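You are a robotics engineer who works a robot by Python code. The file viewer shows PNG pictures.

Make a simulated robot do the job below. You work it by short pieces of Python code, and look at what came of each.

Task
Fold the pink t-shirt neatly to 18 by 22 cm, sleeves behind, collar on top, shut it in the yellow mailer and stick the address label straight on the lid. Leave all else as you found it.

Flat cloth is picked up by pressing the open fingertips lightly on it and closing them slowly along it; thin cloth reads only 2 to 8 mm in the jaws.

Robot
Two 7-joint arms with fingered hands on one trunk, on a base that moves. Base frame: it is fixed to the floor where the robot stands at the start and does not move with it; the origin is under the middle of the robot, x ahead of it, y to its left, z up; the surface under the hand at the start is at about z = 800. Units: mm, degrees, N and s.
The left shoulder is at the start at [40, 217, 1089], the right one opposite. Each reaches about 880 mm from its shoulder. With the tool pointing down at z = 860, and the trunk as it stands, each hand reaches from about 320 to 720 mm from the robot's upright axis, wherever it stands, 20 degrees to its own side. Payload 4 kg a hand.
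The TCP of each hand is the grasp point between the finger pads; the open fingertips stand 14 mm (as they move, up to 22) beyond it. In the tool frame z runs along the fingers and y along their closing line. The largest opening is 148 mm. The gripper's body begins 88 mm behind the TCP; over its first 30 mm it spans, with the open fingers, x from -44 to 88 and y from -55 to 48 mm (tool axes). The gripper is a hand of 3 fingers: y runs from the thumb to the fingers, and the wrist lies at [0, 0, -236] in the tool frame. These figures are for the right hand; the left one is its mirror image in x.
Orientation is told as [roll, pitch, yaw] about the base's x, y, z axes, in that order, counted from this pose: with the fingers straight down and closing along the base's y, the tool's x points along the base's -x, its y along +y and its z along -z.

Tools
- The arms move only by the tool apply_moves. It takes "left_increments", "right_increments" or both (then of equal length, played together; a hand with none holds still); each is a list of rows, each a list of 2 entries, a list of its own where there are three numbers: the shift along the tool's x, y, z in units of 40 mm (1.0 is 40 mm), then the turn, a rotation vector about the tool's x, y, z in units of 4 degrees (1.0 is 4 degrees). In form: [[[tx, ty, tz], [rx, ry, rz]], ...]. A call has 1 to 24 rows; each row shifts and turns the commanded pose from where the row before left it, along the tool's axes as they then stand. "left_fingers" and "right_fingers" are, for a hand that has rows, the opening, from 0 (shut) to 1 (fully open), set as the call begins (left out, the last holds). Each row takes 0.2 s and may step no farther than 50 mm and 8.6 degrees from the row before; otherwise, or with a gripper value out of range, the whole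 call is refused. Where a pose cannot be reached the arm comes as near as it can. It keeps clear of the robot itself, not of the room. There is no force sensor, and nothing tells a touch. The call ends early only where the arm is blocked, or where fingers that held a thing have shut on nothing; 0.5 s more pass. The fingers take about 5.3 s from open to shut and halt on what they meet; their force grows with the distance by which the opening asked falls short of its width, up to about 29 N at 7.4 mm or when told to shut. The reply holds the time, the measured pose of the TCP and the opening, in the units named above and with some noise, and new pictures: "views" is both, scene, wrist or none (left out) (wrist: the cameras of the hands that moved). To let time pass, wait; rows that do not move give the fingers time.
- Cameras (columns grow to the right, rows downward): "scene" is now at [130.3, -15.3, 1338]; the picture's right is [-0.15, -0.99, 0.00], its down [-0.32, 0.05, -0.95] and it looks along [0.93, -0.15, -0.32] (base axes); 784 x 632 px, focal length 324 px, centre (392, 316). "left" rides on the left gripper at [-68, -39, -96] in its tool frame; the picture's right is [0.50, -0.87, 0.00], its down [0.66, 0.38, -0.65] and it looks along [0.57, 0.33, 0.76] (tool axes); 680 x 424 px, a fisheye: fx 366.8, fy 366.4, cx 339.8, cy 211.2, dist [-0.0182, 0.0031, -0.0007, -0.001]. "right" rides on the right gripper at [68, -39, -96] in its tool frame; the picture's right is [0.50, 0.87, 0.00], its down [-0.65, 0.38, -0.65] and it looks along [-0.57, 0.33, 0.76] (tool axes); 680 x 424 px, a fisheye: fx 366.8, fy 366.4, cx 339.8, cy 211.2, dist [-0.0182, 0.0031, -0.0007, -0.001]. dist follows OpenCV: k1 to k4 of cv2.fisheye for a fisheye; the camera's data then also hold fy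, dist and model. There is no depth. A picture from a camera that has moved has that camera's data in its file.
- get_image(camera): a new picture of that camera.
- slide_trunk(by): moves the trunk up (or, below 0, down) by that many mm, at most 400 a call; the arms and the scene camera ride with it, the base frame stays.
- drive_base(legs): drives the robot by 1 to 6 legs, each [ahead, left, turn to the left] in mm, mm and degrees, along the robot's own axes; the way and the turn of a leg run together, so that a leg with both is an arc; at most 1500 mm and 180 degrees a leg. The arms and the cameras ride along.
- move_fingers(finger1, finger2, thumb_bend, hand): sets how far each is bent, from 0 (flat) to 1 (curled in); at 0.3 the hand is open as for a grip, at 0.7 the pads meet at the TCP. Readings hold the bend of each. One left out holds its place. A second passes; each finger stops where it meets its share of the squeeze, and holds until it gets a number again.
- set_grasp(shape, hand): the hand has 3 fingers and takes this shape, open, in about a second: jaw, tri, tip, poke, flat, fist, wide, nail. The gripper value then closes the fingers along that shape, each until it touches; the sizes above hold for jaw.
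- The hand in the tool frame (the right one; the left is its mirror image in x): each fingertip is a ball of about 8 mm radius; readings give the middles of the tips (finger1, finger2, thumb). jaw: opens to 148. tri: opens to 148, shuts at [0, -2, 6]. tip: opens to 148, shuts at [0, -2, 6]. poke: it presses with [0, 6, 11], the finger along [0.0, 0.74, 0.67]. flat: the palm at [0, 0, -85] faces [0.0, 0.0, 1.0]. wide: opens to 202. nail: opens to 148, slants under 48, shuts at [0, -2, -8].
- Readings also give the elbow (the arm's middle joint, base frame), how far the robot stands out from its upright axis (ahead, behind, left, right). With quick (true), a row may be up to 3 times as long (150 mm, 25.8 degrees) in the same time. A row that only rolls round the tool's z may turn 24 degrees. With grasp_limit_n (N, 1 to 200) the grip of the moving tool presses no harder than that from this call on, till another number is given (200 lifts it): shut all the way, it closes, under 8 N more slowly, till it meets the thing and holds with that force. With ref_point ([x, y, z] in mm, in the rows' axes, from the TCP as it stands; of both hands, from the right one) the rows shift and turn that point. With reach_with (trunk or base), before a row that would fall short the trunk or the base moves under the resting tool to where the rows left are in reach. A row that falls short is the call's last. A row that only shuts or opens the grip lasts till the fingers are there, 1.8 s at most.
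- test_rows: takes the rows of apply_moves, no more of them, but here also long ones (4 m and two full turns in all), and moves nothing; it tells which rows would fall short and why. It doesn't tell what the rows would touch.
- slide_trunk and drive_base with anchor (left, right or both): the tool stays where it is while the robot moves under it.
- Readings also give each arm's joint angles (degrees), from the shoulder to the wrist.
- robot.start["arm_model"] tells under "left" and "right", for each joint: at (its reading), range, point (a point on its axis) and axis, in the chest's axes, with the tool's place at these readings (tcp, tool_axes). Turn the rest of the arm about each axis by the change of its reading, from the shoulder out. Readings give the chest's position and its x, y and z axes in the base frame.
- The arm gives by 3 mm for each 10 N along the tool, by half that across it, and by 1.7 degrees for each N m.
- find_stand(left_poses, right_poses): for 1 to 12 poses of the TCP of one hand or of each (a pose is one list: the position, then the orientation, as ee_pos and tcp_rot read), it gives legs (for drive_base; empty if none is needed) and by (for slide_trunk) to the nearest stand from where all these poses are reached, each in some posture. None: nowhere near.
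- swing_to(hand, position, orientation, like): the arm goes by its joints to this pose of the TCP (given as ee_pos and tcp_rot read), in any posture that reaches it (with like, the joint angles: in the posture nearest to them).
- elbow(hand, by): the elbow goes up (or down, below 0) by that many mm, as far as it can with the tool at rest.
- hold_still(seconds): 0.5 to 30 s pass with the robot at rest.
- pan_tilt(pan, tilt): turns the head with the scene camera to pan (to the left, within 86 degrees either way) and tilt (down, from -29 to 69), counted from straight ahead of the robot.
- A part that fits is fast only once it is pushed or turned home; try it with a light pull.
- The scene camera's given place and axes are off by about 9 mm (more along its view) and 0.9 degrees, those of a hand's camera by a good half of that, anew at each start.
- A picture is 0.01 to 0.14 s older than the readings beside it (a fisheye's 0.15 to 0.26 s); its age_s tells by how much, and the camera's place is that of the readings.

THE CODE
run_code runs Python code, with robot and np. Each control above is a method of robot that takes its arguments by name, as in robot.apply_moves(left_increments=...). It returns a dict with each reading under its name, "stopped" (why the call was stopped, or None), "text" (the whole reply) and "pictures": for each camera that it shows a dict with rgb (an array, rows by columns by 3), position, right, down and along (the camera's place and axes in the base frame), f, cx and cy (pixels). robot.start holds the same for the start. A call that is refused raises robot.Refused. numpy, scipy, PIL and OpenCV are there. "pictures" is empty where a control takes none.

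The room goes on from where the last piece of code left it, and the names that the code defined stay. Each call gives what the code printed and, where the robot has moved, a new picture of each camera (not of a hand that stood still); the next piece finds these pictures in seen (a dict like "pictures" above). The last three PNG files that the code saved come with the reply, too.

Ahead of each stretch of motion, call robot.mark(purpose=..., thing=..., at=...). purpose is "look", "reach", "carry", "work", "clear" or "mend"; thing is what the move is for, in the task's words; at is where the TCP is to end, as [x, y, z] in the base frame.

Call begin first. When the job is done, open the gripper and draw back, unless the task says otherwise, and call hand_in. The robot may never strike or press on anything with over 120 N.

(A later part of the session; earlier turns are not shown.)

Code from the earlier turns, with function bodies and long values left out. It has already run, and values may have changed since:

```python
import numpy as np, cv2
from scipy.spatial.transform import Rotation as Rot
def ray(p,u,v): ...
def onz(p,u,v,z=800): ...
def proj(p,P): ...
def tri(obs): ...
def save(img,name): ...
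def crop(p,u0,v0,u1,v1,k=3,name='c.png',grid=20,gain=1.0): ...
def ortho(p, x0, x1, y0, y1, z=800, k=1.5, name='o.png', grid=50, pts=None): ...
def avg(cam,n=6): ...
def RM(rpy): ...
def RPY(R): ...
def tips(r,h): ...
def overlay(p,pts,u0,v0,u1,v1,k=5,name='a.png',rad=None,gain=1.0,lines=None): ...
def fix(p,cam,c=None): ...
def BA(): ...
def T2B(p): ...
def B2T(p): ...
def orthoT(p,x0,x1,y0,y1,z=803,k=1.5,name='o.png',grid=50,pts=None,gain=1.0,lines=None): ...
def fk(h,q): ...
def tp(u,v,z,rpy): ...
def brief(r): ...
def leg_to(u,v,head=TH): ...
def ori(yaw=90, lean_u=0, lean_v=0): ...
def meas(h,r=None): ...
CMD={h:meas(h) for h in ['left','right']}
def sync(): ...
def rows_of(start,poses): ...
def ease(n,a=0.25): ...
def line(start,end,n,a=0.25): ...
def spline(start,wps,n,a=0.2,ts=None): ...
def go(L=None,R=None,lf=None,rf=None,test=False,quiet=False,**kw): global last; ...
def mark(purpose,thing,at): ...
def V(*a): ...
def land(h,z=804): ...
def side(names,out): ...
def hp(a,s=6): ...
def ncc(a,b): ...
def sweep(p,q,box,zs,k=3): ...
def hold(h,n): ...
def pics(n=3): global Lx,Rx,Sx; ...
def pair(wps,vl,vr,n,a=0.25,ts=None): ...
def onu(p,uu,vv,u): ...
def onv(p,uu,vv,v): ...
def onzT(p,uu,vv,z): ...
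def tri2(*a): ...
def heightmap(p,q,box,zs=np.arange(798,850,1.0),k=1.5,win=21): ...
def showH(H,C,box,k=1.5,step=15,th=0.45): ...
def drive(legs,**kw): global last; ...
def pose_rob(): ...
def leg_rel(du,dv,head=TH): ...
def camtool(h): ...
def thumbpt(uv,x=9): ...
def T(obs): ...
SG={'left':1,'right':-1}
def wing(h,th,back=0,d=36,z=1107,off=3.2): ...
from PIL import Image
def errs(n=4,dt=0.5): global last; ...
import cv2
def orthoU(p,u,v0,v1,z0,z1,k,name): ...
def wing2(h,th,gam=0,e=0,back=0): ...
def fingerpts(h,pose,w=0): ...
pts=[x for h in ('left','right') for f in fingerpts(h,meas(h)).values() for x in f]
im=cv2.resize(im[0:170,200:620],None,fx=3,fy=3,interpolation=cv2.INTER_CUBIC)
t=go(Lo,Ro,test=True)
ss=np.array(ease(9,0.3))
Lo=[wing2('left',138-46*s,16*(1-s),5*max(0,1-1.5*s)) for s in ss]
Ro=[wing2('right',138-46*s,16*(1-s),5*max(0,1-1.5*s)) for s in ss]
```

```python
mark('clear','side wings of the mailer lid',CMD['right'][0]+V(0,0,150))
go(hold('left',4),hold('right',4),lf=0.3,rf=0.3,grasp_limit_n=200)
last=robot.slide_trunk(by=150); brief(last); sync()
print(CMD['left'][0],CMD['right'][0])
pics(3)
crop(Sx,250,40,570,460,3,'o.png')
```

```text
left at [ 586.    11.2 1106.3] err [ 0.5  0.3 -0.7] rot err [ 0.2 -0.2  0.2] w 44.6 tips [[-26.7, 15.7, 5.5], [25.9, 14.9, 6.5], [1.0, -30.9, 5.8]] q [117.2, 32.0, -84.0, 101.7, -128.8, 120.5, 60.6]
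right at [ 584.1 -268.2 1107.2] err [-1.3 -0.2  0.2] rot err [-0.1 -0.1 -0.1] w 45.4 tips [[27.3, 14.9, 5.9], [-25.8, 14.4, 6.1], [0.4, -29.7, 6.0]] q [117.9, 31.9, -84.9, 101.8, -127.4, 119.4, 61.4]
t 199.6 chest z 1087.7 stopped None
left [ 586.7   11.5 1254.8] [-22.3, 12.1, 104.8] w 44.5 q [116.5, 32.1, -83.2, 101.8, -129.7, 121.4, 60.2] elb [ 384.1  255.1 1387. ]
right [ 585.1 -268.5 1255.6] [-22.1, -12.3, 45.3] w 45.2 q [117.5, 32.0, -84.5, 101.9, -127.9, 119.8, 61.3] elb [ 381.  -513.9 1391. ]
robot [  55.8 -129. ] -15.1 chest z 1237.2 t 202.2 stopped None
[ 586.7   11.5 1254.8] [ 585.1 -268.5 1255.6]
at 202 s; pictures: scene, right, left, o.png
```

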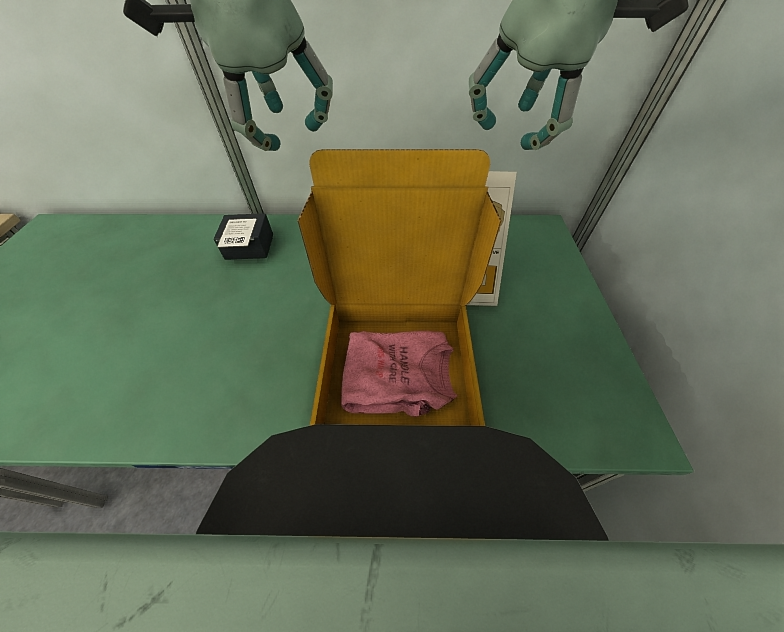

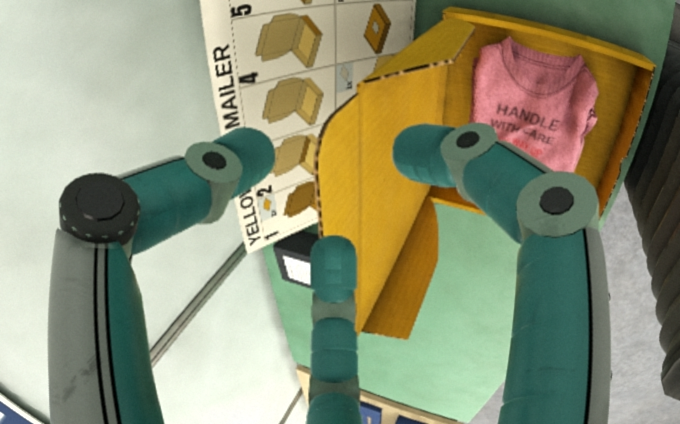

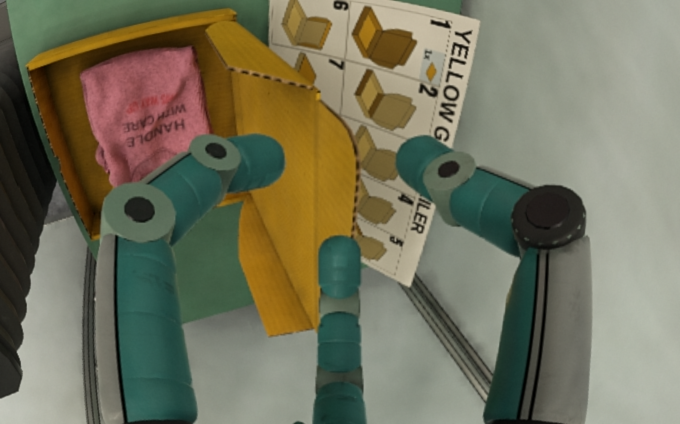

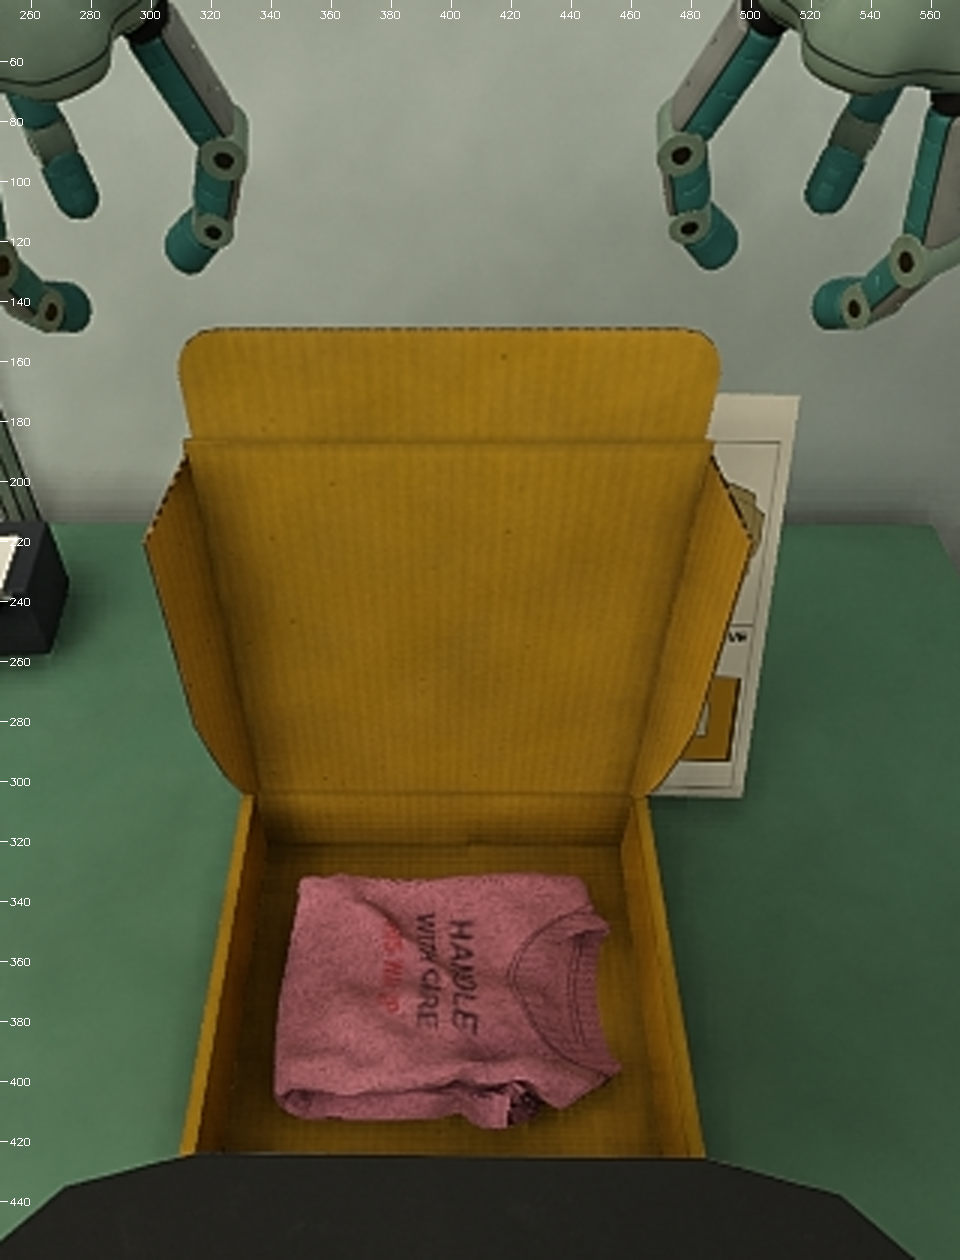

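```python
S5,L5,R5=Sx,Lx,Rx
print('L corner',T([(S5,298.5,220),(L5,228,67)]))
print('L root',T([(S5,312.5,192),(L5,318,91)]))
print('R corner',T([(S5,500,220),(R5,447,62)]))
print('R root',T([(S5,488,192),(R5,362,84)]))
print('L corner R',T([(S5,298.5,220),(R5,406,338)]), T([(S5,500,220),(L5,270,336)]))
def boxpts(du=0,dv=0):
    return np.array([[335+du,20+dv,866],[335+du,-276+dv,866],[618+du,20+dv,866],[618+du,-276+dv,866]])
for nm,p,c in (('l.png',L5,(0,0,380,360)),('r.png',R5,(300,0,680,360))):
    crop(p,*c,3,nm)
print(proj(L5,T2B(boxpts())),proj(R5,T2B(boxpts())),proj(S5,T2B(boxpts())))
```

```text
L corner (array([ 571.8,   25. , 1119.6]), [0.1, 0.1])
L root (array([ 624.1,    7.4, 1136.4]), [2.0, 2.0])
R corner (array([ 573.5, -279.6, 1119.6]), [1.3, 1.3])
R root (array([ 620.2, -264.5, 1138.9]), [2.6, 2.6])
L corner R (array([ 572.2,   25.2, 1119.9]), [0.4, 0.4]) (array([ 571.8, -280.5, 1120.4]), [0.5, 0.5])
[[ 24.5  66.5]
 [ 90.4 240. ]
 [233.   13.9]
 [250.6 197.6]] [[588.9 241.8]
 [656.4  65.7]
 [426.6 198.1]
 [445.7  11. ]] [[309.9 432.6]
 [486.2 434.6]
 [331.7 304.4]
 [465.1 305.1]]
at 202 s; pictures: l.png, r.png
```

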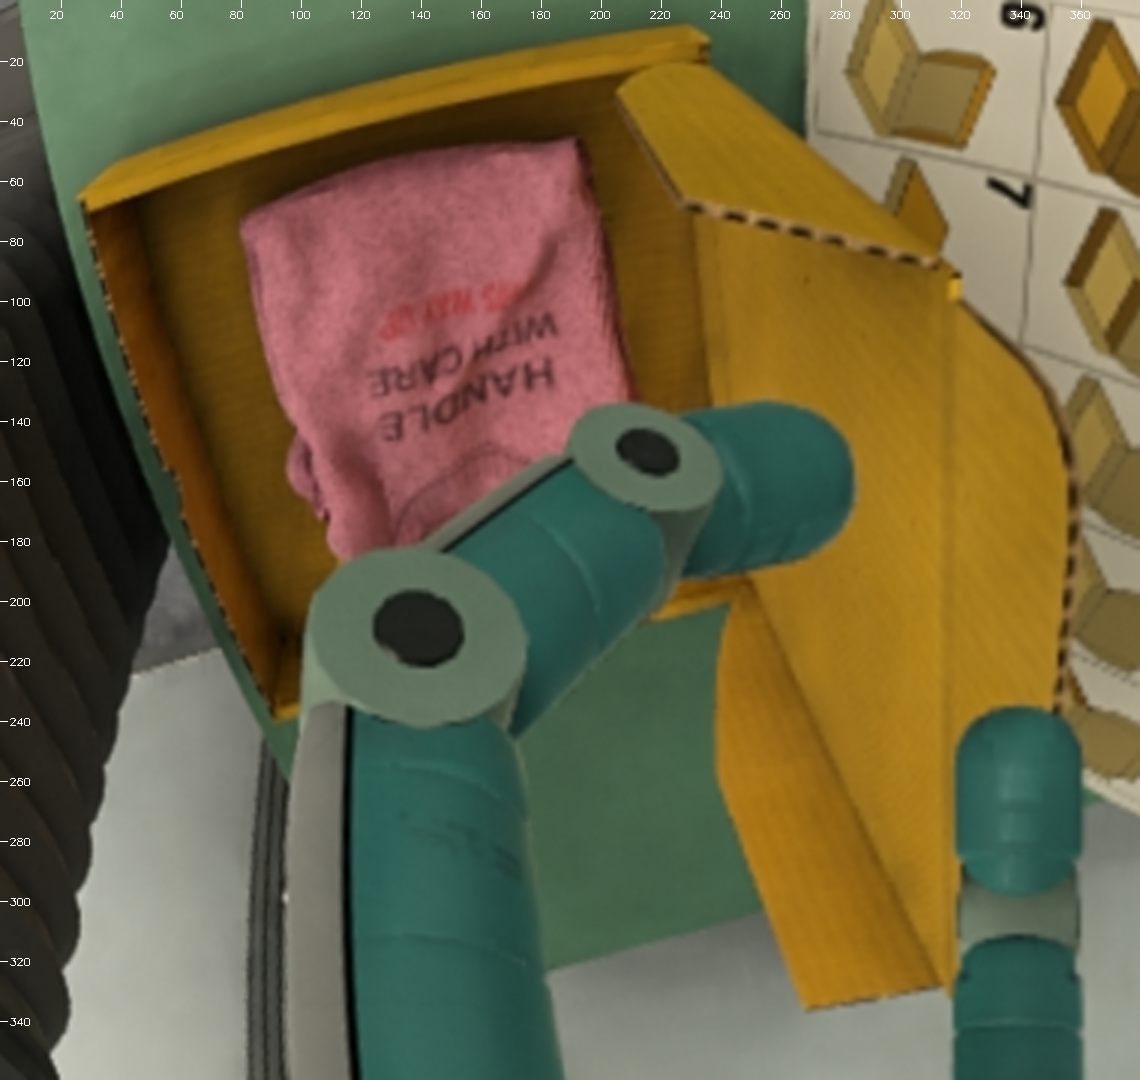

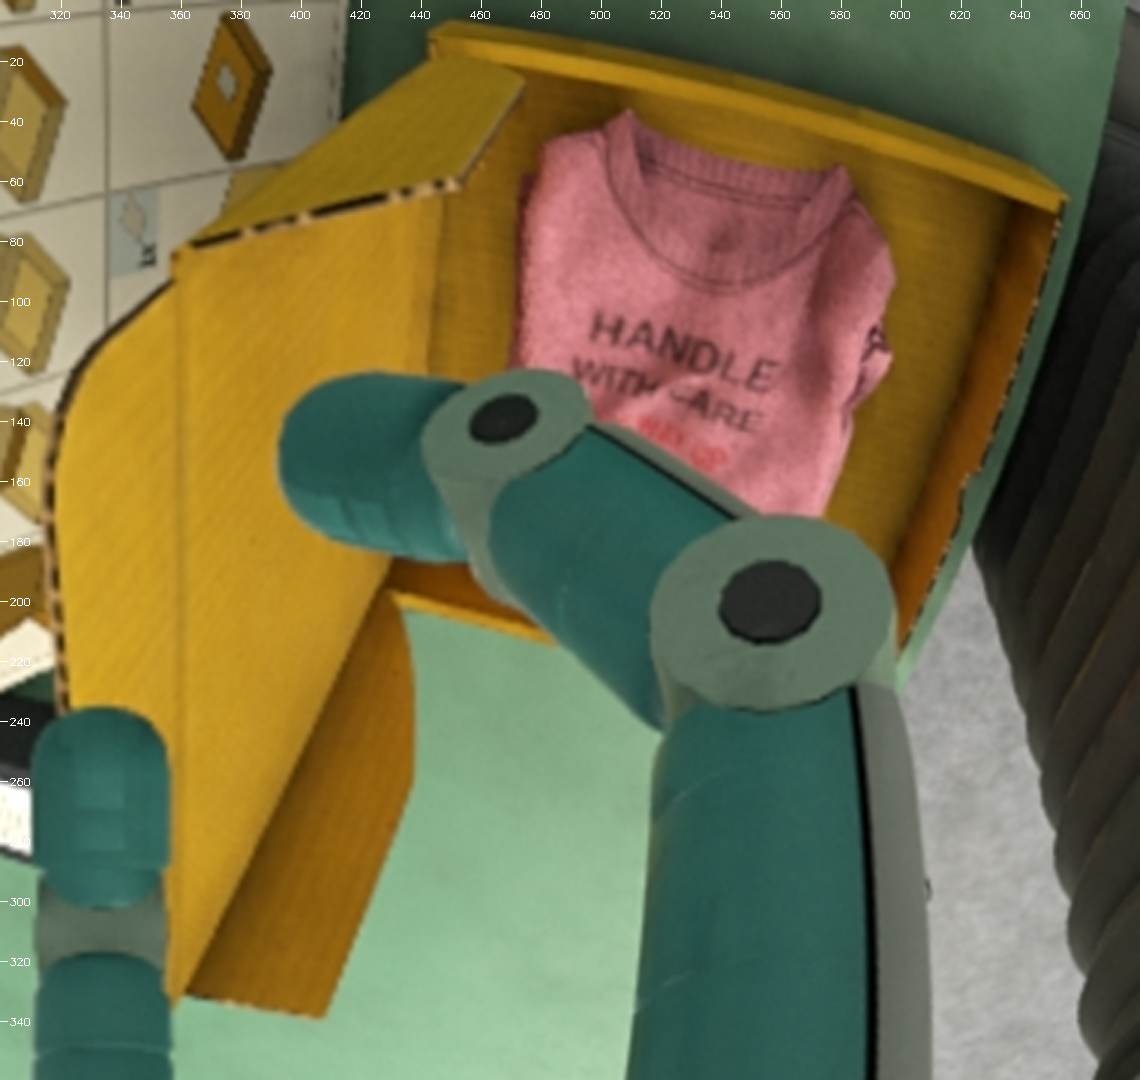

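```python
print('crease corners',T([(S5,311.5,186.3),(L5,318,96)]),T([(S5,487.5,186.8),(R5,358.5,86)]))
for p,x,y in ((L5,317,130),(L5,315.5,250),(L5,315.5,320),(R5,360,110),(R5,360.5,250)): print('crease',onzT(p,x,y,1144))
for p,x,y in ((L5,357,160),(L5,356,200),(R5,316,160),(R5,318.5,210)): print('flap top',onzT(p,x,y,1200))
print('flap top S',onzT(S5,400,149,1200),'crease S',onzT(S5,400,186.5,1144),'hinge S',onzT(S5,400,303.8,866))
for p,x,y in ((L5,26,66),(L5,90.5,240),(L5,231,8.5),(R5,655.5,66),(R5,447,7),(R5,600,216)): print('box',onzT(p,x,y,866))
FC=V(623,-128.5,1144)
def flap(al,alh,L=42,back=0,ext=0,v=None):
    d=V(-np.sin(np.radians(al)),0,np.cos(np.radians(al))); nin=V(-np.cos(np.radians(al)),0,-np.sin(np.radians(al)))
    R=Rot.from_euler('y',-alh,degrees=True).as_matrix()@ori(150)
    f2=R@V(-0.866,0.5,0)
    tip=FC+d*L+nin*1.0+V(0,0,-ext)
    return tip-R[:,2]*(5+back)-f2*3.2,R
for a,ah in ((0,20),(90,75),(125,100),(148,118)):
    P=flap(a,ah); F=fingerpts('right',P); print(a,np.round(P[0]),np.round(P[1][:,2],2),[np.round(x[[0,2]]).tolist() for x in F['f2']],'wrist',np.round(P[0]-236*P[1][:,2]))
for j in robot.start['arm_model']['right']['joints'] if 'joints' in robot.start['arm_model']['right'] else []: print(j['range'],end=' ')
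def alh(a): return 20+98*a/148
pre=flap(0,20,back=45)
path=line(CMD['right'],pre,4)+[flap(0,20)]+[flap(a,alh(a)) for a in np.linspace(10,148,15)]
t=go(None,path,test=True)
```

```text
crease corners (array([ 620.9,    7.2, 1146.9]), [0.6, 0.6]) (array([ 621.2, -263.7, 1145.5]), [0.6, 0.7])
crease [ 622.1  -18.9 1144. ]
crease [ 621.1 -131.2 1144. ]
crease [ 620.1 -239.7 1144. ]
crease [ 621.4 -246.5 1144. ]
crease [ 620.6 -123.7 1144. ]
flap top [ 622.    -9.4 1200. ]
flap top [ 623.5  -36.8 1200. ]
flap top [ 622.8 -241.5 1200. ]
flap top [ 623.8 -208.  1200. ]
flap top S [ 626.3 -129.  1200. ] crease S [ 624.1 -129.5 1144. ] hinge S [ 620.9 -132.1  866. ]
box [337.4  20.  866. ]
box [ 335.2 -276.   866. ]
box [615.7  27.6 866. ]
box [ 336.2 -275.1  866. ]
box [ 616.7 -281.6  866. ]
box [337.8 -33.1 866. ]
0 [ 623. -128. 1192.] [ 0.3  0.  -0.9] [[616.0, 1184.0], [593.0, 1196.0], [561.0, 1217.0], [551.0, 1267.0]] wrist [ 543. -128. 1414.]
90 [ 577. -128. 1147.] [ 1.   0.  -0.3] [[579.0, 1137.0], [556.0, 1125.0], [521.0, 1111.0], [474.0, 1131.0]] wrist [ 349. -128. 1208.]
125 [ 584. -128. 1121.] [1.  0.  0.2] [[590.0, 1113.0], [575.0, 1092.0], [548.0, 1064.0], [497.0, 1064.0]] wrist [ 351. -128. 1080.]
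148 [ 596. -128. 1108.] [0.9 0.  0.5] [[605.0, 1102.0], [596.0, 1078.0], [579.0, 1043.0], [532.0, 1027.0]] wrist [ 387. -128.  998.]
right_increments max step 45.000000000000085 27.900675572244335
right hand would fall short: row 14, 15, 16, 17, 18, 19, 20 (row 14: the arm would meet the robot's body; short by 7.0 mm and 6.0 degrees; another posture of the arm reaches the last pose; with reach_with the robot looks for a place from which the rows are in reach)
right fingertips at the last pose, as now bent (base frame): [[532.0, -303.0, 1127.0], [560.0, -283.0, 1086.0], [546.0, -253.0, 1126.0]]
at 202 s; pictures: scene
```

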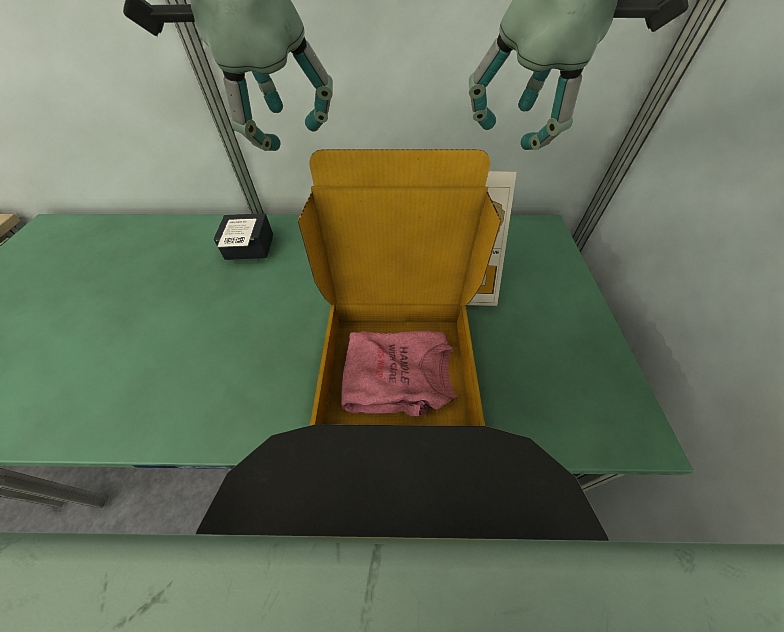

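```python
mark('reach','front flap of the mailer lid',CMD['right'][0]+V(-110,0,0))
drive([leg_rel(-110,0)]); sync()
FC=V(622,-128.5,1144.5)
def flap(al,alh,L=42,back=0,ext=0,side=20):
    d=V(-np.sin(np.radians(al)),0,np.cos(np.radians(al))); nin=V(-np.cos(np.radians(al)),0,-np.sin(np.radians(al)))
    R=Rot.from_euler('y',-alh,degrees=True).as_matrix()@ori(150,0,side)
    f2=R@V(-0.866,0.5,0)
    tip=FC+d*L+nin*1.0+V(0,0,-ext)
    return tip-R[:,2]*(5+back)-f2*3.2,R
def alh(a): return 15+100*a/148
for sd in (0,20):
    pre=flap(0,15,back=45,side=sd)
    path=line(CMD['right'],pre,5)+[flap(0,15,side=sd)]+[flap(a,alh(a),side=sd) for a in np.linspace(10,148,15)]
    t=go(None,path,test=True)
```

```text
left [ 479.5   14.  1255.4] [-22.2, 12.1, 105.1] w 44.5 q [116.7, 32.1, -83.2, 101.9, -129.6, 121.5, 60.2] elb [ 274.9  256.9 1387.1]
right [ 479.4 -266.  1256.1] [-22.1, -12.2, 45.6] w 45.2 q [117.7, 32.0, -84.4, 102.0, -127.8, 119.9, 61.3] elb [ 275.9 -512.  1392. ]
robot [ -51.2 -131.1] -14.6 chest z 1237.2 t 204.4 stopped None
left cmd-meas [-1.   0.  -0.6]
right cmd-meas [-0.  -0.1 -0.5]
right_increments max step 46.71667600768396 22.467101763925857
right hand would fall short: row 16, 17, 18, 19, 20, 21 (row 16: joint 3, 5 at its end (1 is at the shoulder); short by 10.0 mm and 8.0 degrees; another posture of the arm reaches the last pose; with reach_with the robot looks for a place from which the rows are in reach)
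right fingertips at the last pose, as now bent (base frame): [[533.0, -303.0, 1126.0], [558.0, -283.0, 1085.0], [546.0, -253.0, 1126.0]]
right_increments max step 44.99999999999992 22.484651734172513
right hand would fall short: row 14, 15, 16, 17, 18, 19, 20, 21 (row 14: joint 5 at its end (1 is at the shoulder); short by 8.0 mm and 7.0 degrees; another posture of the arm reaches the last pose; with reach_with the robot looks for a place from which the rows are in reach)
right fingertips at the last pose, as now bent (base frame): [[541.0, -304.0, 1130.0], [558.0, -283.0, 1085.0], [538.0, -252.0, 1122.0]]
at 204 s; pictures: scene, right, left
```

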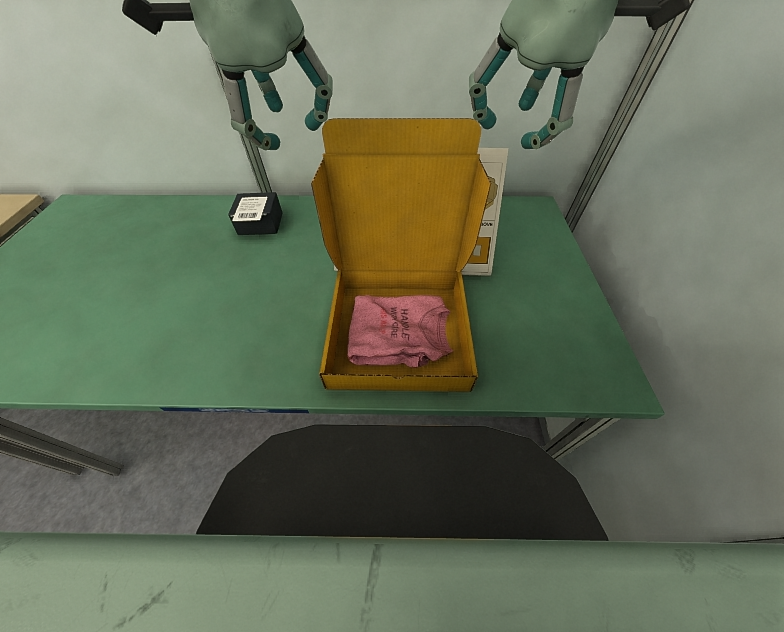

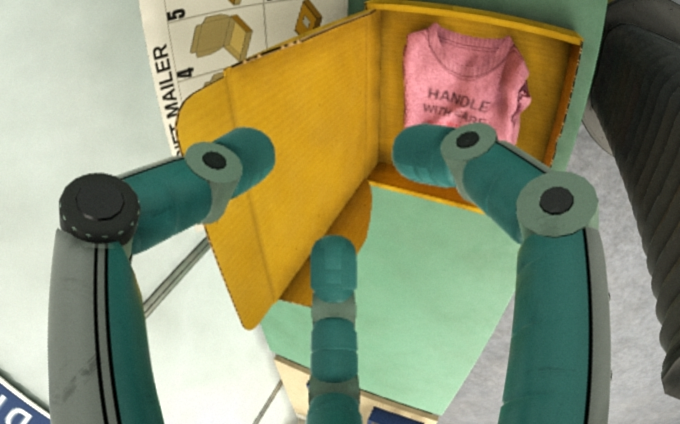

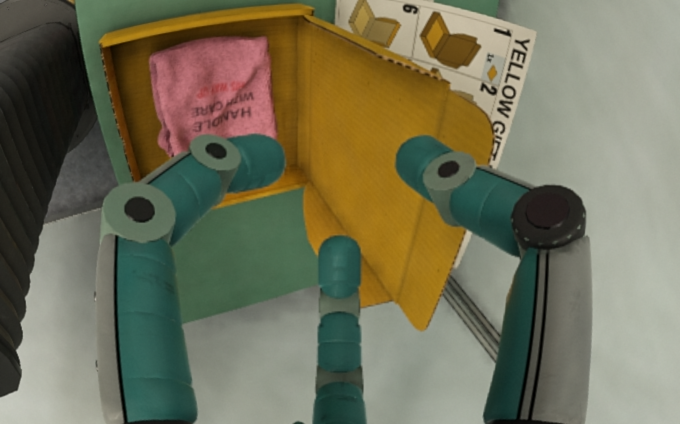

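```python
def tst(L,R):
    args={}
    if L is not None: args['left_increments']=rows_of(CMD['left'],L)
    if R is not None: args['right_increments']=rows_of(CMD['right'],R)
    t=robot.test_rows(**args)['text']
    return ' | '.join(l for l in t.split('\n') if 'fingertips' not in l)
for sd0,sd1 in ((0,0),(0,-15),(-15,-15),(-10,-25),(-25,-25)):
  for a1 in (100,115):
    pre=flap(0,25,back=45,side=sd0)
    path=line(CMD['right'],pre,5)+[flap(0,25,side=sd0)]+[flap(a,25+(a1-25)*a/148,side=sd0+(sd1-sd0)*a/148) for a in np.linspace(10,148,15)]
    print(sd0,sd1,a1,tst(None,path)[:170])
```

```text
0 0 100 right hand would fall short: row 16, 17, 18, 19, 20, 21 (row 16: joint 3, 5 at its end (1 is at the shoulder); short by 4.0 mm and 2.0 degrees; another posture of the arm
0 0 115 right hand would fall short: row 15, 16, 17, 18, 19, 20, 21 (row 15: joint 3, 5 at its end (1 is at the shoulder); short by 7.0 mm and 5.0 degrees; another posture of the
0 -15 100 right hand would fall short: row 18, 19, 20, 21 (row 18: joint 3, 5 at its end (1 is at the shoulder); short by 5.0 mm and 3.0 degrees; another posture of the arm reaches
0 -15 115 right hand would fall short: row 16, 17, 18, 19, 20, 21 (row 16: joint 3, 5 at its end (1 is at the shoulder); short by 4.0 mm and 3.0 degrees; another posture of the arm
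-15 -15 100 right hand would fall short: row 9, 10, 11, 12, 13, 14, 15, 16, 17, 18, 19, 20, 21 (row 9: the arm would meet the other arm; short by 8.0 mm and 5.0 degrees; another post
-15 -15 115 right hand would fall short: row 9, 10, 11, 12, 13, 14, 15, 16, 17, 18, 19, 20, 21 (row 9: the arm would meet the other arm; short by 11.0 mm and 8.0 degrees; another pos
-10 -25 100 right hand would fall short: row 9, 10, 11, 12, 13, 14, 15, 16, 17, 18, 19, 20, 21 (row 9: the arm would meet the other arm; short by 4.0 mm and 3.0 degrees; another post
-10 -25 115 right hand would fall short: row 9, 10, 11, 12, 13, 14, 15, 16, 17, 18, 19, 20, 21 (row 9: the arm would meet the other arm; short by 6.0 mm and 5.0 degrees; another post
-25 -25 100 right hand would fall short: row 5, 7, 8, 9, 10, 11, 12, 13, 14, 15, 16, 17, 18, 19, 20, 21 (row 5: the arm would meet the robot's body; short by 9.0 mm and 4.0 degrees; 
-25 -25 115 right hand would fall short: row 5, 7, 8, 9, 10, 11, 12, 13, 14, 15, 16, 17, 18, 19, 20, 21 (row 5: the arm would meet the robot's body; short by 9.0 mm and 4.0 degrees;
at 204 s; pictures: scene
```

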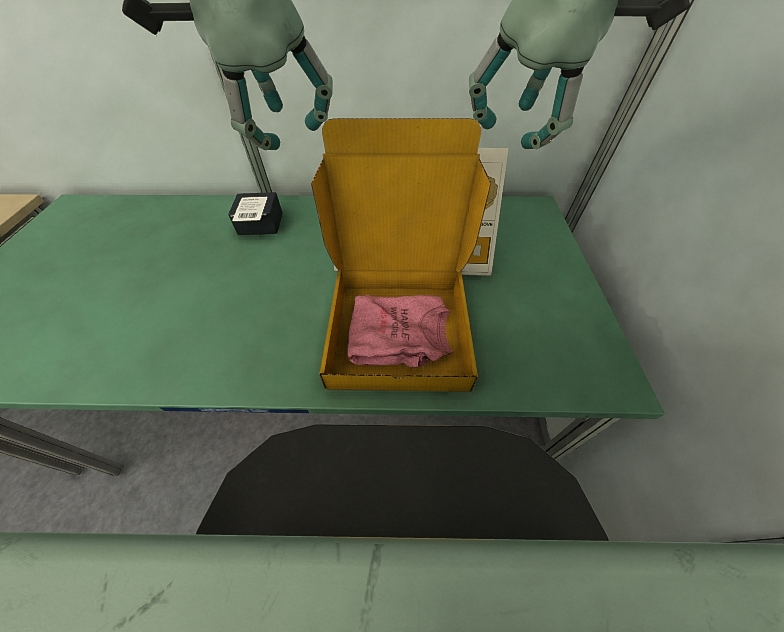

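```python
def flap(al,alh,L=42,back=0,ext=0,side=20,v=-128.5):
    d=V(-np.sin(np.radians(al)),0,np.cos(np.radians(al))); nin=V(-np.cos(np.radians(al)),0,-np.sin(np.radians(al)))
    R=Rot.from_euler('y',-alh,degrees=True).as_matrix()@ori(150,0,side)
    f2=R@V(-0.866,0.5,0)
    tip=FC+d*L+nin*1.0+V(0,v-FC[1],-ext)
    return tip-R[:,2]*(5+back)-f2*3.2,R
for sd,v in ((35,-128.5),(45,-128.5),(45,-160),(55,-160),(60,-200)):
    pre=flap(0,10,back=45,side=sd,v=v)
    path=line(CMD['right'],pre,5)+[flap(0,10,side=sd,v=v)]+[flap(a,10+(110-10)*a/148,side=sd,v=v) for a in np.linspace(10,148,15)]
    print(sd,v,tst(None,path)[:200])
from scipy.optimize import least_squares
def chestT():
    return B2T(np.array(last['chest position'])), np.array([B2T(np.array(a)) for a in last['chest axes']]).T
def ik(h,pose,q0,q3=None,dz=0,du=0,dv=0):
    c,A=chestT(); c=c+V(du,dv,dz); p=A.T@(pose[0]-c); R=A.T@pose[1]
    def f(q):
        P,Q,_=fk(h,q); r=np.r_[(P-p),200*Rot.from_matrix(Q@R.T).as_rotvec()]
        return np.r_[r,(q[2]-q3)*2] if q3 is not None else np.r_[r,(q-q0)*0.003]
    s=least_squares(f,np.array(q0,float)); return s.x,np.linalg.norm(s.fun[:6])
q=np.array(last['right_joint angles'])
for sd in (0,45):
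  for dz in (0,-150):
    for q3 in (-130,-90,-50):
        qq=q.copy(); out=[]
        for a in np.linspace(0,148,12):
            qq,e=ik('right',flap(a,10+100*a/148,side=sd),qq,q3,dz); out.append(round(qq[4]))
        print(sd,dz,q3,out,np.round(qq),round(e,1))
```

```text
35 -128.5 right hand would fall short: row 15, 16, 17, 18, 19, 20, 21 (row 15: joint 5 at its end (1 is at the shoulder); short by 3.0 mm and 3.0 degrees; another posture of the arm reaches the last pose; with 
45 -128.5 every row is in reach
45 -160 every row is in reach
55 -160 every row is in reach
60 -200 every row is in reach
0 0 -130 [-83, -96, -98, -95, -89, -81, -69, -51, -22, 25, 65, 85] [  41.  -52. -130.  -72.   85.   38. -228.] 0.0
0 0 -90 [-126, -125, -118, -109, -99, -86, -67, -38, 5, 38, 54, 61] [  62.  -56.  -90.  -72.   61.   59. -235.] 0.0
0 0 -50 [-171, -183, -190, -199, -210, -220, -228, -233, -237, -243, -251, -265] [  34.    3.  -50.   94. -265.   61.    0.] 0.0
0 -150 -130 [-81, -83, -75, -78, -89, -108, -129, -149, -168, -187, -207, -226] [ 112.    3. -130.  105. -226.  127.   25.] 0.0
0 -150 -90 [-125, -126, -127, -121, -113, -104, -92, -76, -52, -14, 26, 48] [  81.  -63.  -90.  -83.   48.   40. -213.] 0.0
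0 -150 -50 [-170, -171, -181, -189, -197, -207, -217, -226, -232, -236, -240, -247] [  51.    3.  -50.  105. -247.   77.  -26.] 0.0
45 0 -130 [-27, -24, -23, -27, -53, -2, -15, -21, -28, -35, -42, -49] [  92.   26. -130.   94.  -49.  -66.  -75.] 0.0
45 0 -90 [-73, -75, -81, -91, -106, -126, -148, -170, -194, -218, -243, -267] [  68.   34.  -90.   94. -267.   34.   65.] 0.0
45 0 -50 [-118, -118, -121, -125, -130, -137, -143, -150, -155, -160, -164, -235] [  44.   26.  -50.   94. -235.    1.   29.] 0.0
45 -150 -130 [-38, -29, -25, -24, -26, -38, 20, -9, -18, -24, -32, -39] [ 112.   29. -130.  103.  -39.  -56.  -79.] 0.0
45 -150 -90 [-79, -87, -89, -87, -82, -75, -67, -58, -48, -37, -27, -18] [  86.  -39.  -90.  -81.  -18.  109. -203.] 0.0
45 -150 -50 [-122, -121, -115, -107, -98, -89, -79, -69, -61, -53, -47, -42] [ 106.  -33.  -50.  -81.  -42.  112. -229.] 0.0
at 204 s; pictures: scene
```

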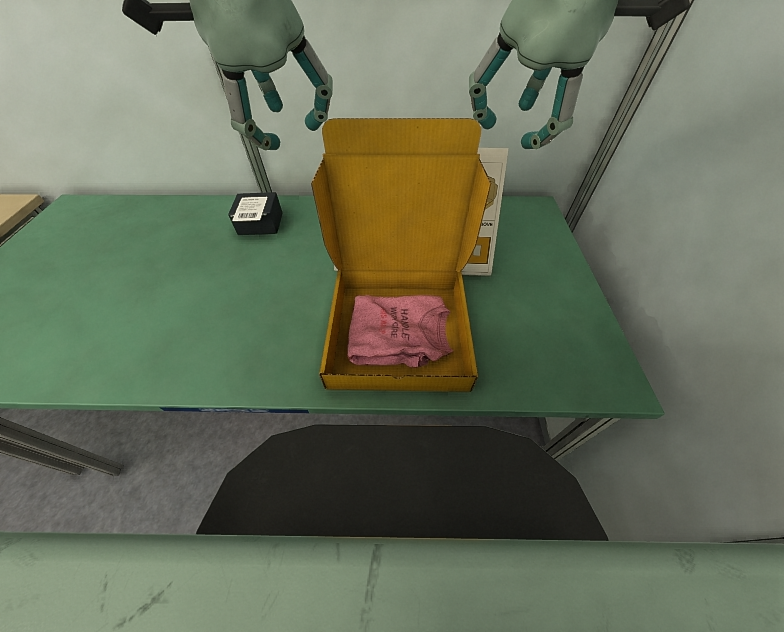

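```python
def flap(al,gam,L=42,back=0,ext=0,side=45,v=-150):
    d=V(-np.sin(np.radians(al)),0,np.cos(np.radians(al))); nin=V(-np.cos(np.radians(al)),0,-np.sin(np.radians(al)))
    R=Rot.from_euler('y',-al,degrees=True).as_matrix()@ori(150,0,side)
    f2t=V(-0.866,0.5,0); ax=np.cross(R[:,2],R@f2t)
    R=Rot.from_rotvec(ax*np.radians(gam)).as_matrix()@R
    tip=FC+d*L+nin*1.0+V(0,v-FC[1],-ext)
    return tip-R[:,2]*(5+back)-(R@f2t)*3.2,R
HG=V(620,0,866)
def lidpt(phi,s,w,v):
    c,sn=np.cos(np.radians(phi)),np.sin(np.radians(phi))
    return HG+V(-c,0,sn)*s+V(-sn,0,-c)*(w-2)+V(0,v,0)     # w from the lid's mid-plane, inward
VC={'left':8.5,'right':-265.5}
def corner(h,phi,back=0,zu=0,gap=0,sA=255,ds=20,a=15,th=98,which=None):
    s=SG[h]; which=which or ('A' if h=='left' else 'B')
    A=lidpt(phi,sA,-9.5-gap,VC[h]-s*a); B=lidpt(phi,sA-ds,30-gap,VC[h]+s*(9.5+30/np.tan(np.radians(th))))
    ab=A-B; D=np.linalg.norm(ab); e=ab/D
    # tool axis: perpendicular to AB, u-component zu, pointing inward/down
    from scipy.optimize import brentq
    zt=lambda d: V(zu,-s*np.cos(d)*np.sqrt(1-zu*zu),-np.sin(d)*np.sqrt(1-zu*zu))
    z=zt(brentq(lambda d: zt(d)@e,0,1.5))
    perp=np.cross(z,e); perp*=np.sign(perp[0])
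    r=D/np.sqrt(3); c=(A+B)/2+perp*r/2
    f2=((A if which=='A' else B)-c)/r
    ft=V(0.866*s,0.5,0)
    Mt=np.array([ft,np.cross(V(0,0,1),ft),V(0,0,1)]).T; Mw=np.array([f2,np.cross(z,f2),z]).T
    R=Rot.from_matrix(Mw@Mt.T).as_matrix()
    corner.info=dict(A=A,B=B,C=c+perp*r,o=(r-8)/74)
    return c-z*(5.8+back),R
def lidco(phi,P):
    c,sn=np.cos(np.radians(phi)),np.sin(np.radians(phi)); d=P-HG
    return np.round([d@V(-c,0,sn),d@V(-sn,0,-c)+2,P[1]],1)
for phi in (90,70,45,20):
    P=corner('left',phi); print(phi,np.round(P[0]),np.round(P[1][:,2],2),'C(s,w,v)',lidco(phi,corner.info['C']),'o',round(corner.info['o'],3),'wrist',np.round(P[0]-236*P[1][:,2]))
gam=lambda a: -10+35*a/148
Rp=spline(CMD['right'],[flap(0,-10,back=85),flap(0,-10)],18)
Lp=line(CMD['left'],corner('left',90,back=70,gap=4),18)
Rf=[flap(a,gam(a)) for a in np.linspace(0,148,7)[1:]]
print(tst(Lp+[Lp[-1]]*6,Rp+Rf))
print(tst([Lp[-1]]+[corner('left',p) for p in np.linspace(90,20,8)],[flap(0,-10,back=85),corner('right',90,back=70)]+[corner('right',p) for p in np.linspace(90,20,7)]))
go(Lp,Rp,test=True);
```

```text
90 [ 620.   16. 1107.] [ 0.  -0.7 -0.7] C(s,w,v) [221.  -14.4  28. ] o 0.272 wrist [ 620.  182. 1275.]
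70 [ 539.   13. 1089.] [-0.  -0.8 -0.5] C(s,w,v) [212.8 -13.2  17.6] o 0.272 wrist [ 539.  213. 1215.]
45 [ 454.   11. 1032.] [ 0.  -0.9 -0.4] C(s,w,v) [208.8 -10.7   8.8] o 0.272 wrist [ 454.  223. 1135.]
20 [401.   8. 946.] [ 0.  -0.9 -0.4] C(s,w,v) [207.   -8.    1.7] o 0.272 wrist [ 401.  223. 1045.]
left hand would fall short: row 17, 18, 19, 20, 21, 22, 23, 24 (row 17: the arm is stretched; short by 6.0 mm and 2.0 degrees; no clear posture reaches the last pose from here; it does with the base 100.0 mm ahead and 0.0 to the left; it does with the tool turned by [0.0, -11.0, 10.0] degrees about the base axes; with reach_with the robot looks for a place from which the rows are in reach)
left hand would fall short: row 1, 2 (row 1: the arm is stretched; short by 10.0 mm and 3.0 degrees; another posture of the arm reaches the last pose; with reach_with the robot looks for a place from which the rows are in reach) | right hand would fall short: row 2 (row 2: the arm is stretched; short by 10.0 mm and 1.0 degrees; another posture of the arm reaches the last pose; with reach_with the robot looks for a place from which the rows are in reach)
left_increments max step 12.340304744785469 4.0476565794173816
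right_increments max step 31.038637908597813 6.9243805663682645
left hand would fall short: row 17, 18 (row 17: the arm is stretched; short by 6.0 mm and 2.0 degrees; no clear posture reaches the last pose from here; it does with the base 100.0 mm ahead and 0.0 to the left; it does with the tool turned by [0.0, -11.0, 10.0] degrees about the base axes; with reach_with the robot looks for a place from which the rows are in reach)
left fingertips at the last pose, as now bent (base frame): [[588.0, -92.0, 1152.0], [625.0, -124.0, 1173.0], [639.0, -90.0, 1137.0]]
right fingertips at the last pose, as now bent (base frame): [[572.0, -330.0, 1171.0], [536.0, -295.0, 1183.0], [582.0, -294.0, 1207.0]]
at 204 s; pictures: scene
```

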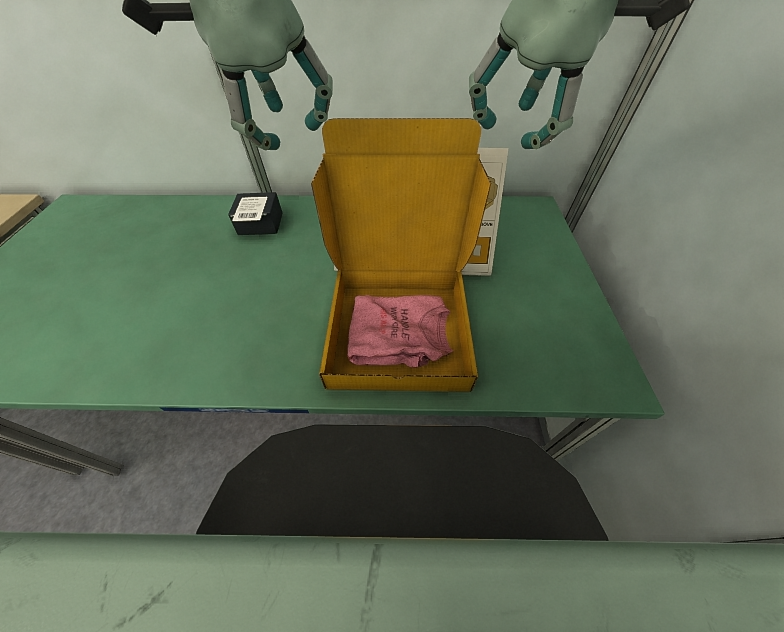

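```python
print(tst(None,Rp+Rf))
mark('reach','front flap of the mailer lid',Rp[-1][0])
go(None,Rp)
pics(2)
```

```text
every row is in reach
right at [ 622.5 -153.9 1191.6] err [-0.8 -0.1  1.2] rot err [-0.2 -0.  -0. ] w 45.2 tips [[26.3, 15.2, 6.2], [-25.8, 14.4, 6.1], [0.4, -29.7, 6.0]] q [94.4, 20.1, -71.3, 54.9, -94.4, 87.3, -46.4]
t 208.5 chest z 1237.2 stopped None
at 209 s; pictures: scene, right
```

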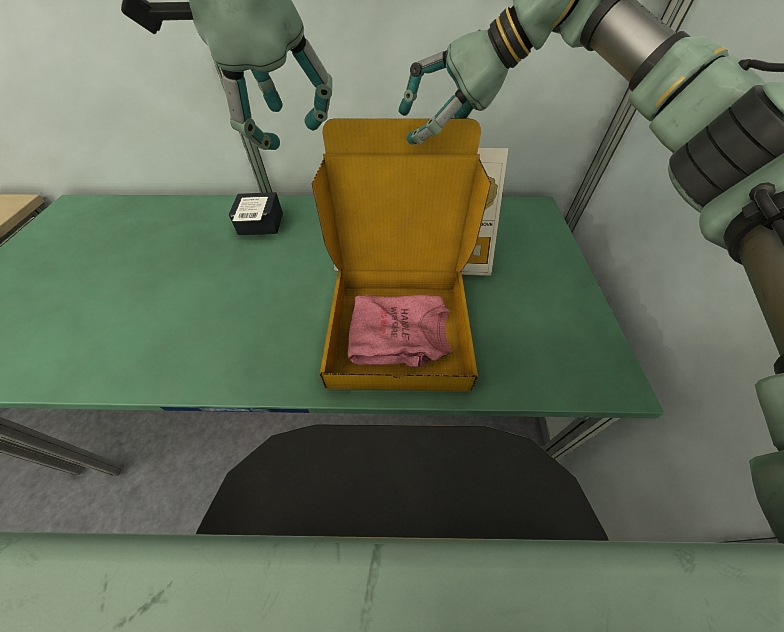

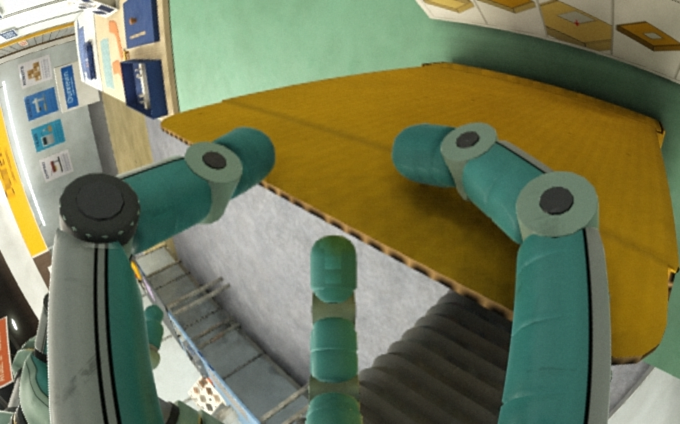

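```python
go(None,line(CMD['right'],flap(0,-10,L=39.5),2)+[flap(0,-10,L=39.5)]*3,rf=0)
print(last['right_width'])
als=[125*s for s in ease(22,0.2)]
Rf=[flap(a,gam(a),L=40,ext=2.0*min(1,a/40)) for a in als]
print(tst(None,Rf))
```

```text
right at [ 622.7 -153.9 1188.9] err [-0.5  0.   1. ] rot err [-0.1 -0.1 -0.1] w 6.7 tips [[8.8, 5.1, 5.1], [-11.1, 6.3, 6.5], [0.2, -10.8, 5.5]] q [94.1, 20.1, -71.3, 55.1, -94.5, 87.0, -46.4]
t 210.2 chest z 1237.2 stopped None
6.7
every row is in reach
at 210 s; pictures: scene, right
```

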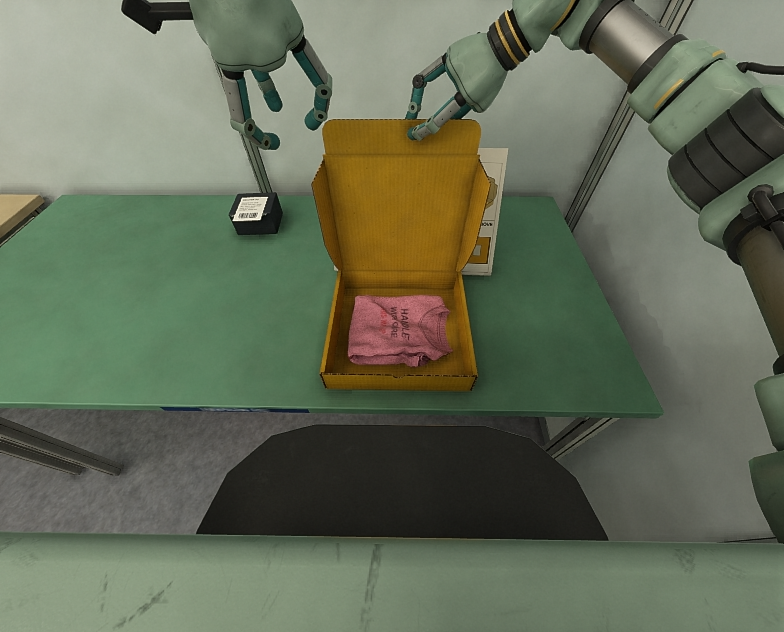

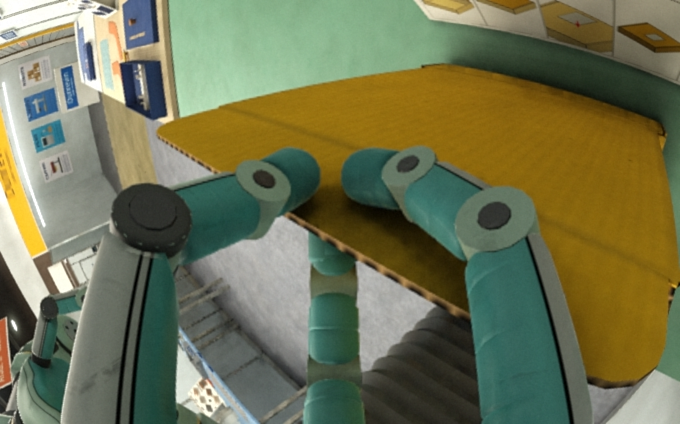

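```python
errs(1,0.6); print(last['right_width'],last['right_fingertips'])
als=[65*s for s in ease(12,0.25)]
Rf=[flap(a,gam(a),L=40,ext=2.5*min(1,a/30)) for a in als]
mark('work','fold the front flap of the mailer lid',flap(125,gam(125),L=40)[0])
go(None,Rf)
pics(2); Image.fromarray(Lx['rgb'].astype(np.uint8)).save('l.png')
```

```text
t 210.8 {'left': [-1.31, 0.27, 0.7], 'right': [-0.44, 0.04, 0.73]} {'left': [0.0, 0.0, 0.0], 'right': [0.0, 0.0, 0.0]}
0.0 [[6.1, 3.3, 6.2], [-10.1, 5.6, 6.0], [-0.3, -7.5, 5.4]]
right at [ 580.9 -154.2 1172.1] err [-3.  -0.9  9.4] rot err [ 0.4 -0.7 -0. ] w 1.7 tips [[3.8, 1.8, 4.3], [-9.3, 1.8, 4.7], [0.3, -6.9, 4.4]] q [78.0, 37.9, -67.9, 104.0, -128.8, 47.1, -32.6]
t 213.8 chest z 1237.2 stopped None
at 214 s; pictures: scene, right, l.png
```

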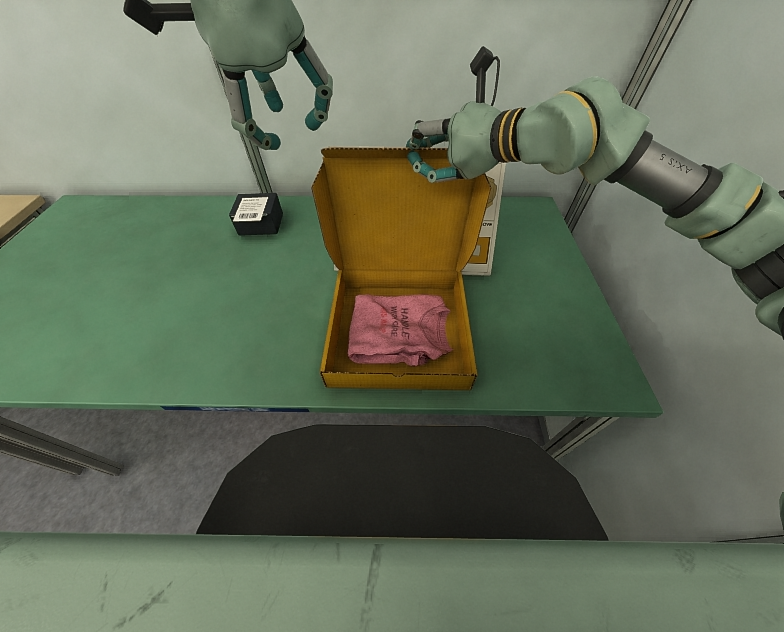

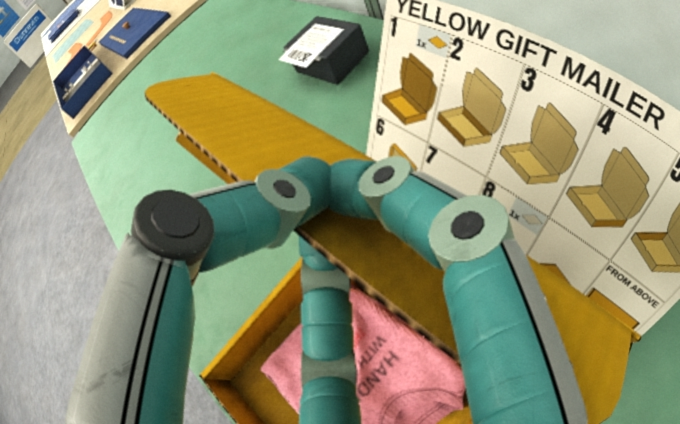

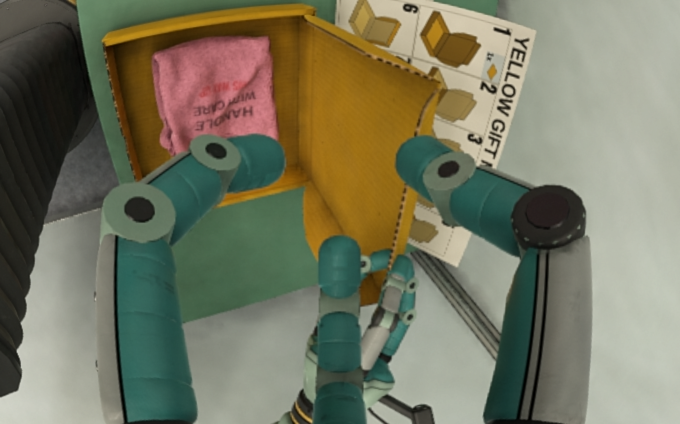

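```python
print(last['text'])
errs(2,0.6)
pics(3)
crop(Sx,300,110,510,400,4,'s.png'); crop(Lx,280,0,480,380,3,'l.png')
```

```text
clock: 213.8
left_ee_pos: [464.6, -110.5, 1256.4]
left_tcp_rot: [-22.3, 12.1, 105.1]
left_width: 44.5
left_shape: jaw
left_bend: [0.58, 0.58, 0.58]
left_fingertips: [[-26.7, 15.7, 5.5], [25.9, 14.9, 6.5], [1.0, -30.9, 5.8]]
left_joint angles: [116.6, 32.0, -83.3, 101.5, -129.6, 121.4, 60.0]
left_elbow: [332.0, 177.0, 1387.0]
right_ee_pos: [521.2, -299.3, 1172.1]
right_tcp_rot: [-62.0, 37.9, 142.6]
right_width: 1.7
right_shape: jaw
right_bend: [0.72, 0.7, 0.69]
right_fingertips: [[3.8, 1.8, 4.3], [-9.3, 1.8, 4.7], [0.3, -6.9, 4.4]]
right_joint angles: [78.0, 37.9, -67.9, 104.0, -128.8, 47.1, -32.6]
right_elbow: [138.0, -603.0, 1186.0]
right joints allow a turn about the tool's z of: [250.0, -220.0]
trunk travel left (down, up): [-408.0, 97.0]
robot x, y, heading: [-83.6, -113.4, -14.6]
stands out: [660.0, 280.0, 450.0, 490.0]
chest position: [-81.1, -112.6, 1237.2]
chest axes: [[0.9669, -0.255, -0.0029], [0.255, 0.967, 0.0004], [0.0027, -0.0011, 1.0]]
head pan, tilt: [0.1, 51.9]
t 215.0 {'left': [-2.24, -0.34, 1.2], 'right': [-2.97, -0.9, 9.09]} {'left': [0.04, 0.06, 0.0], 'right': [0.0, 0.0, 0.1]}
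at 215 s; pictures: scene, s.png, l.png
```

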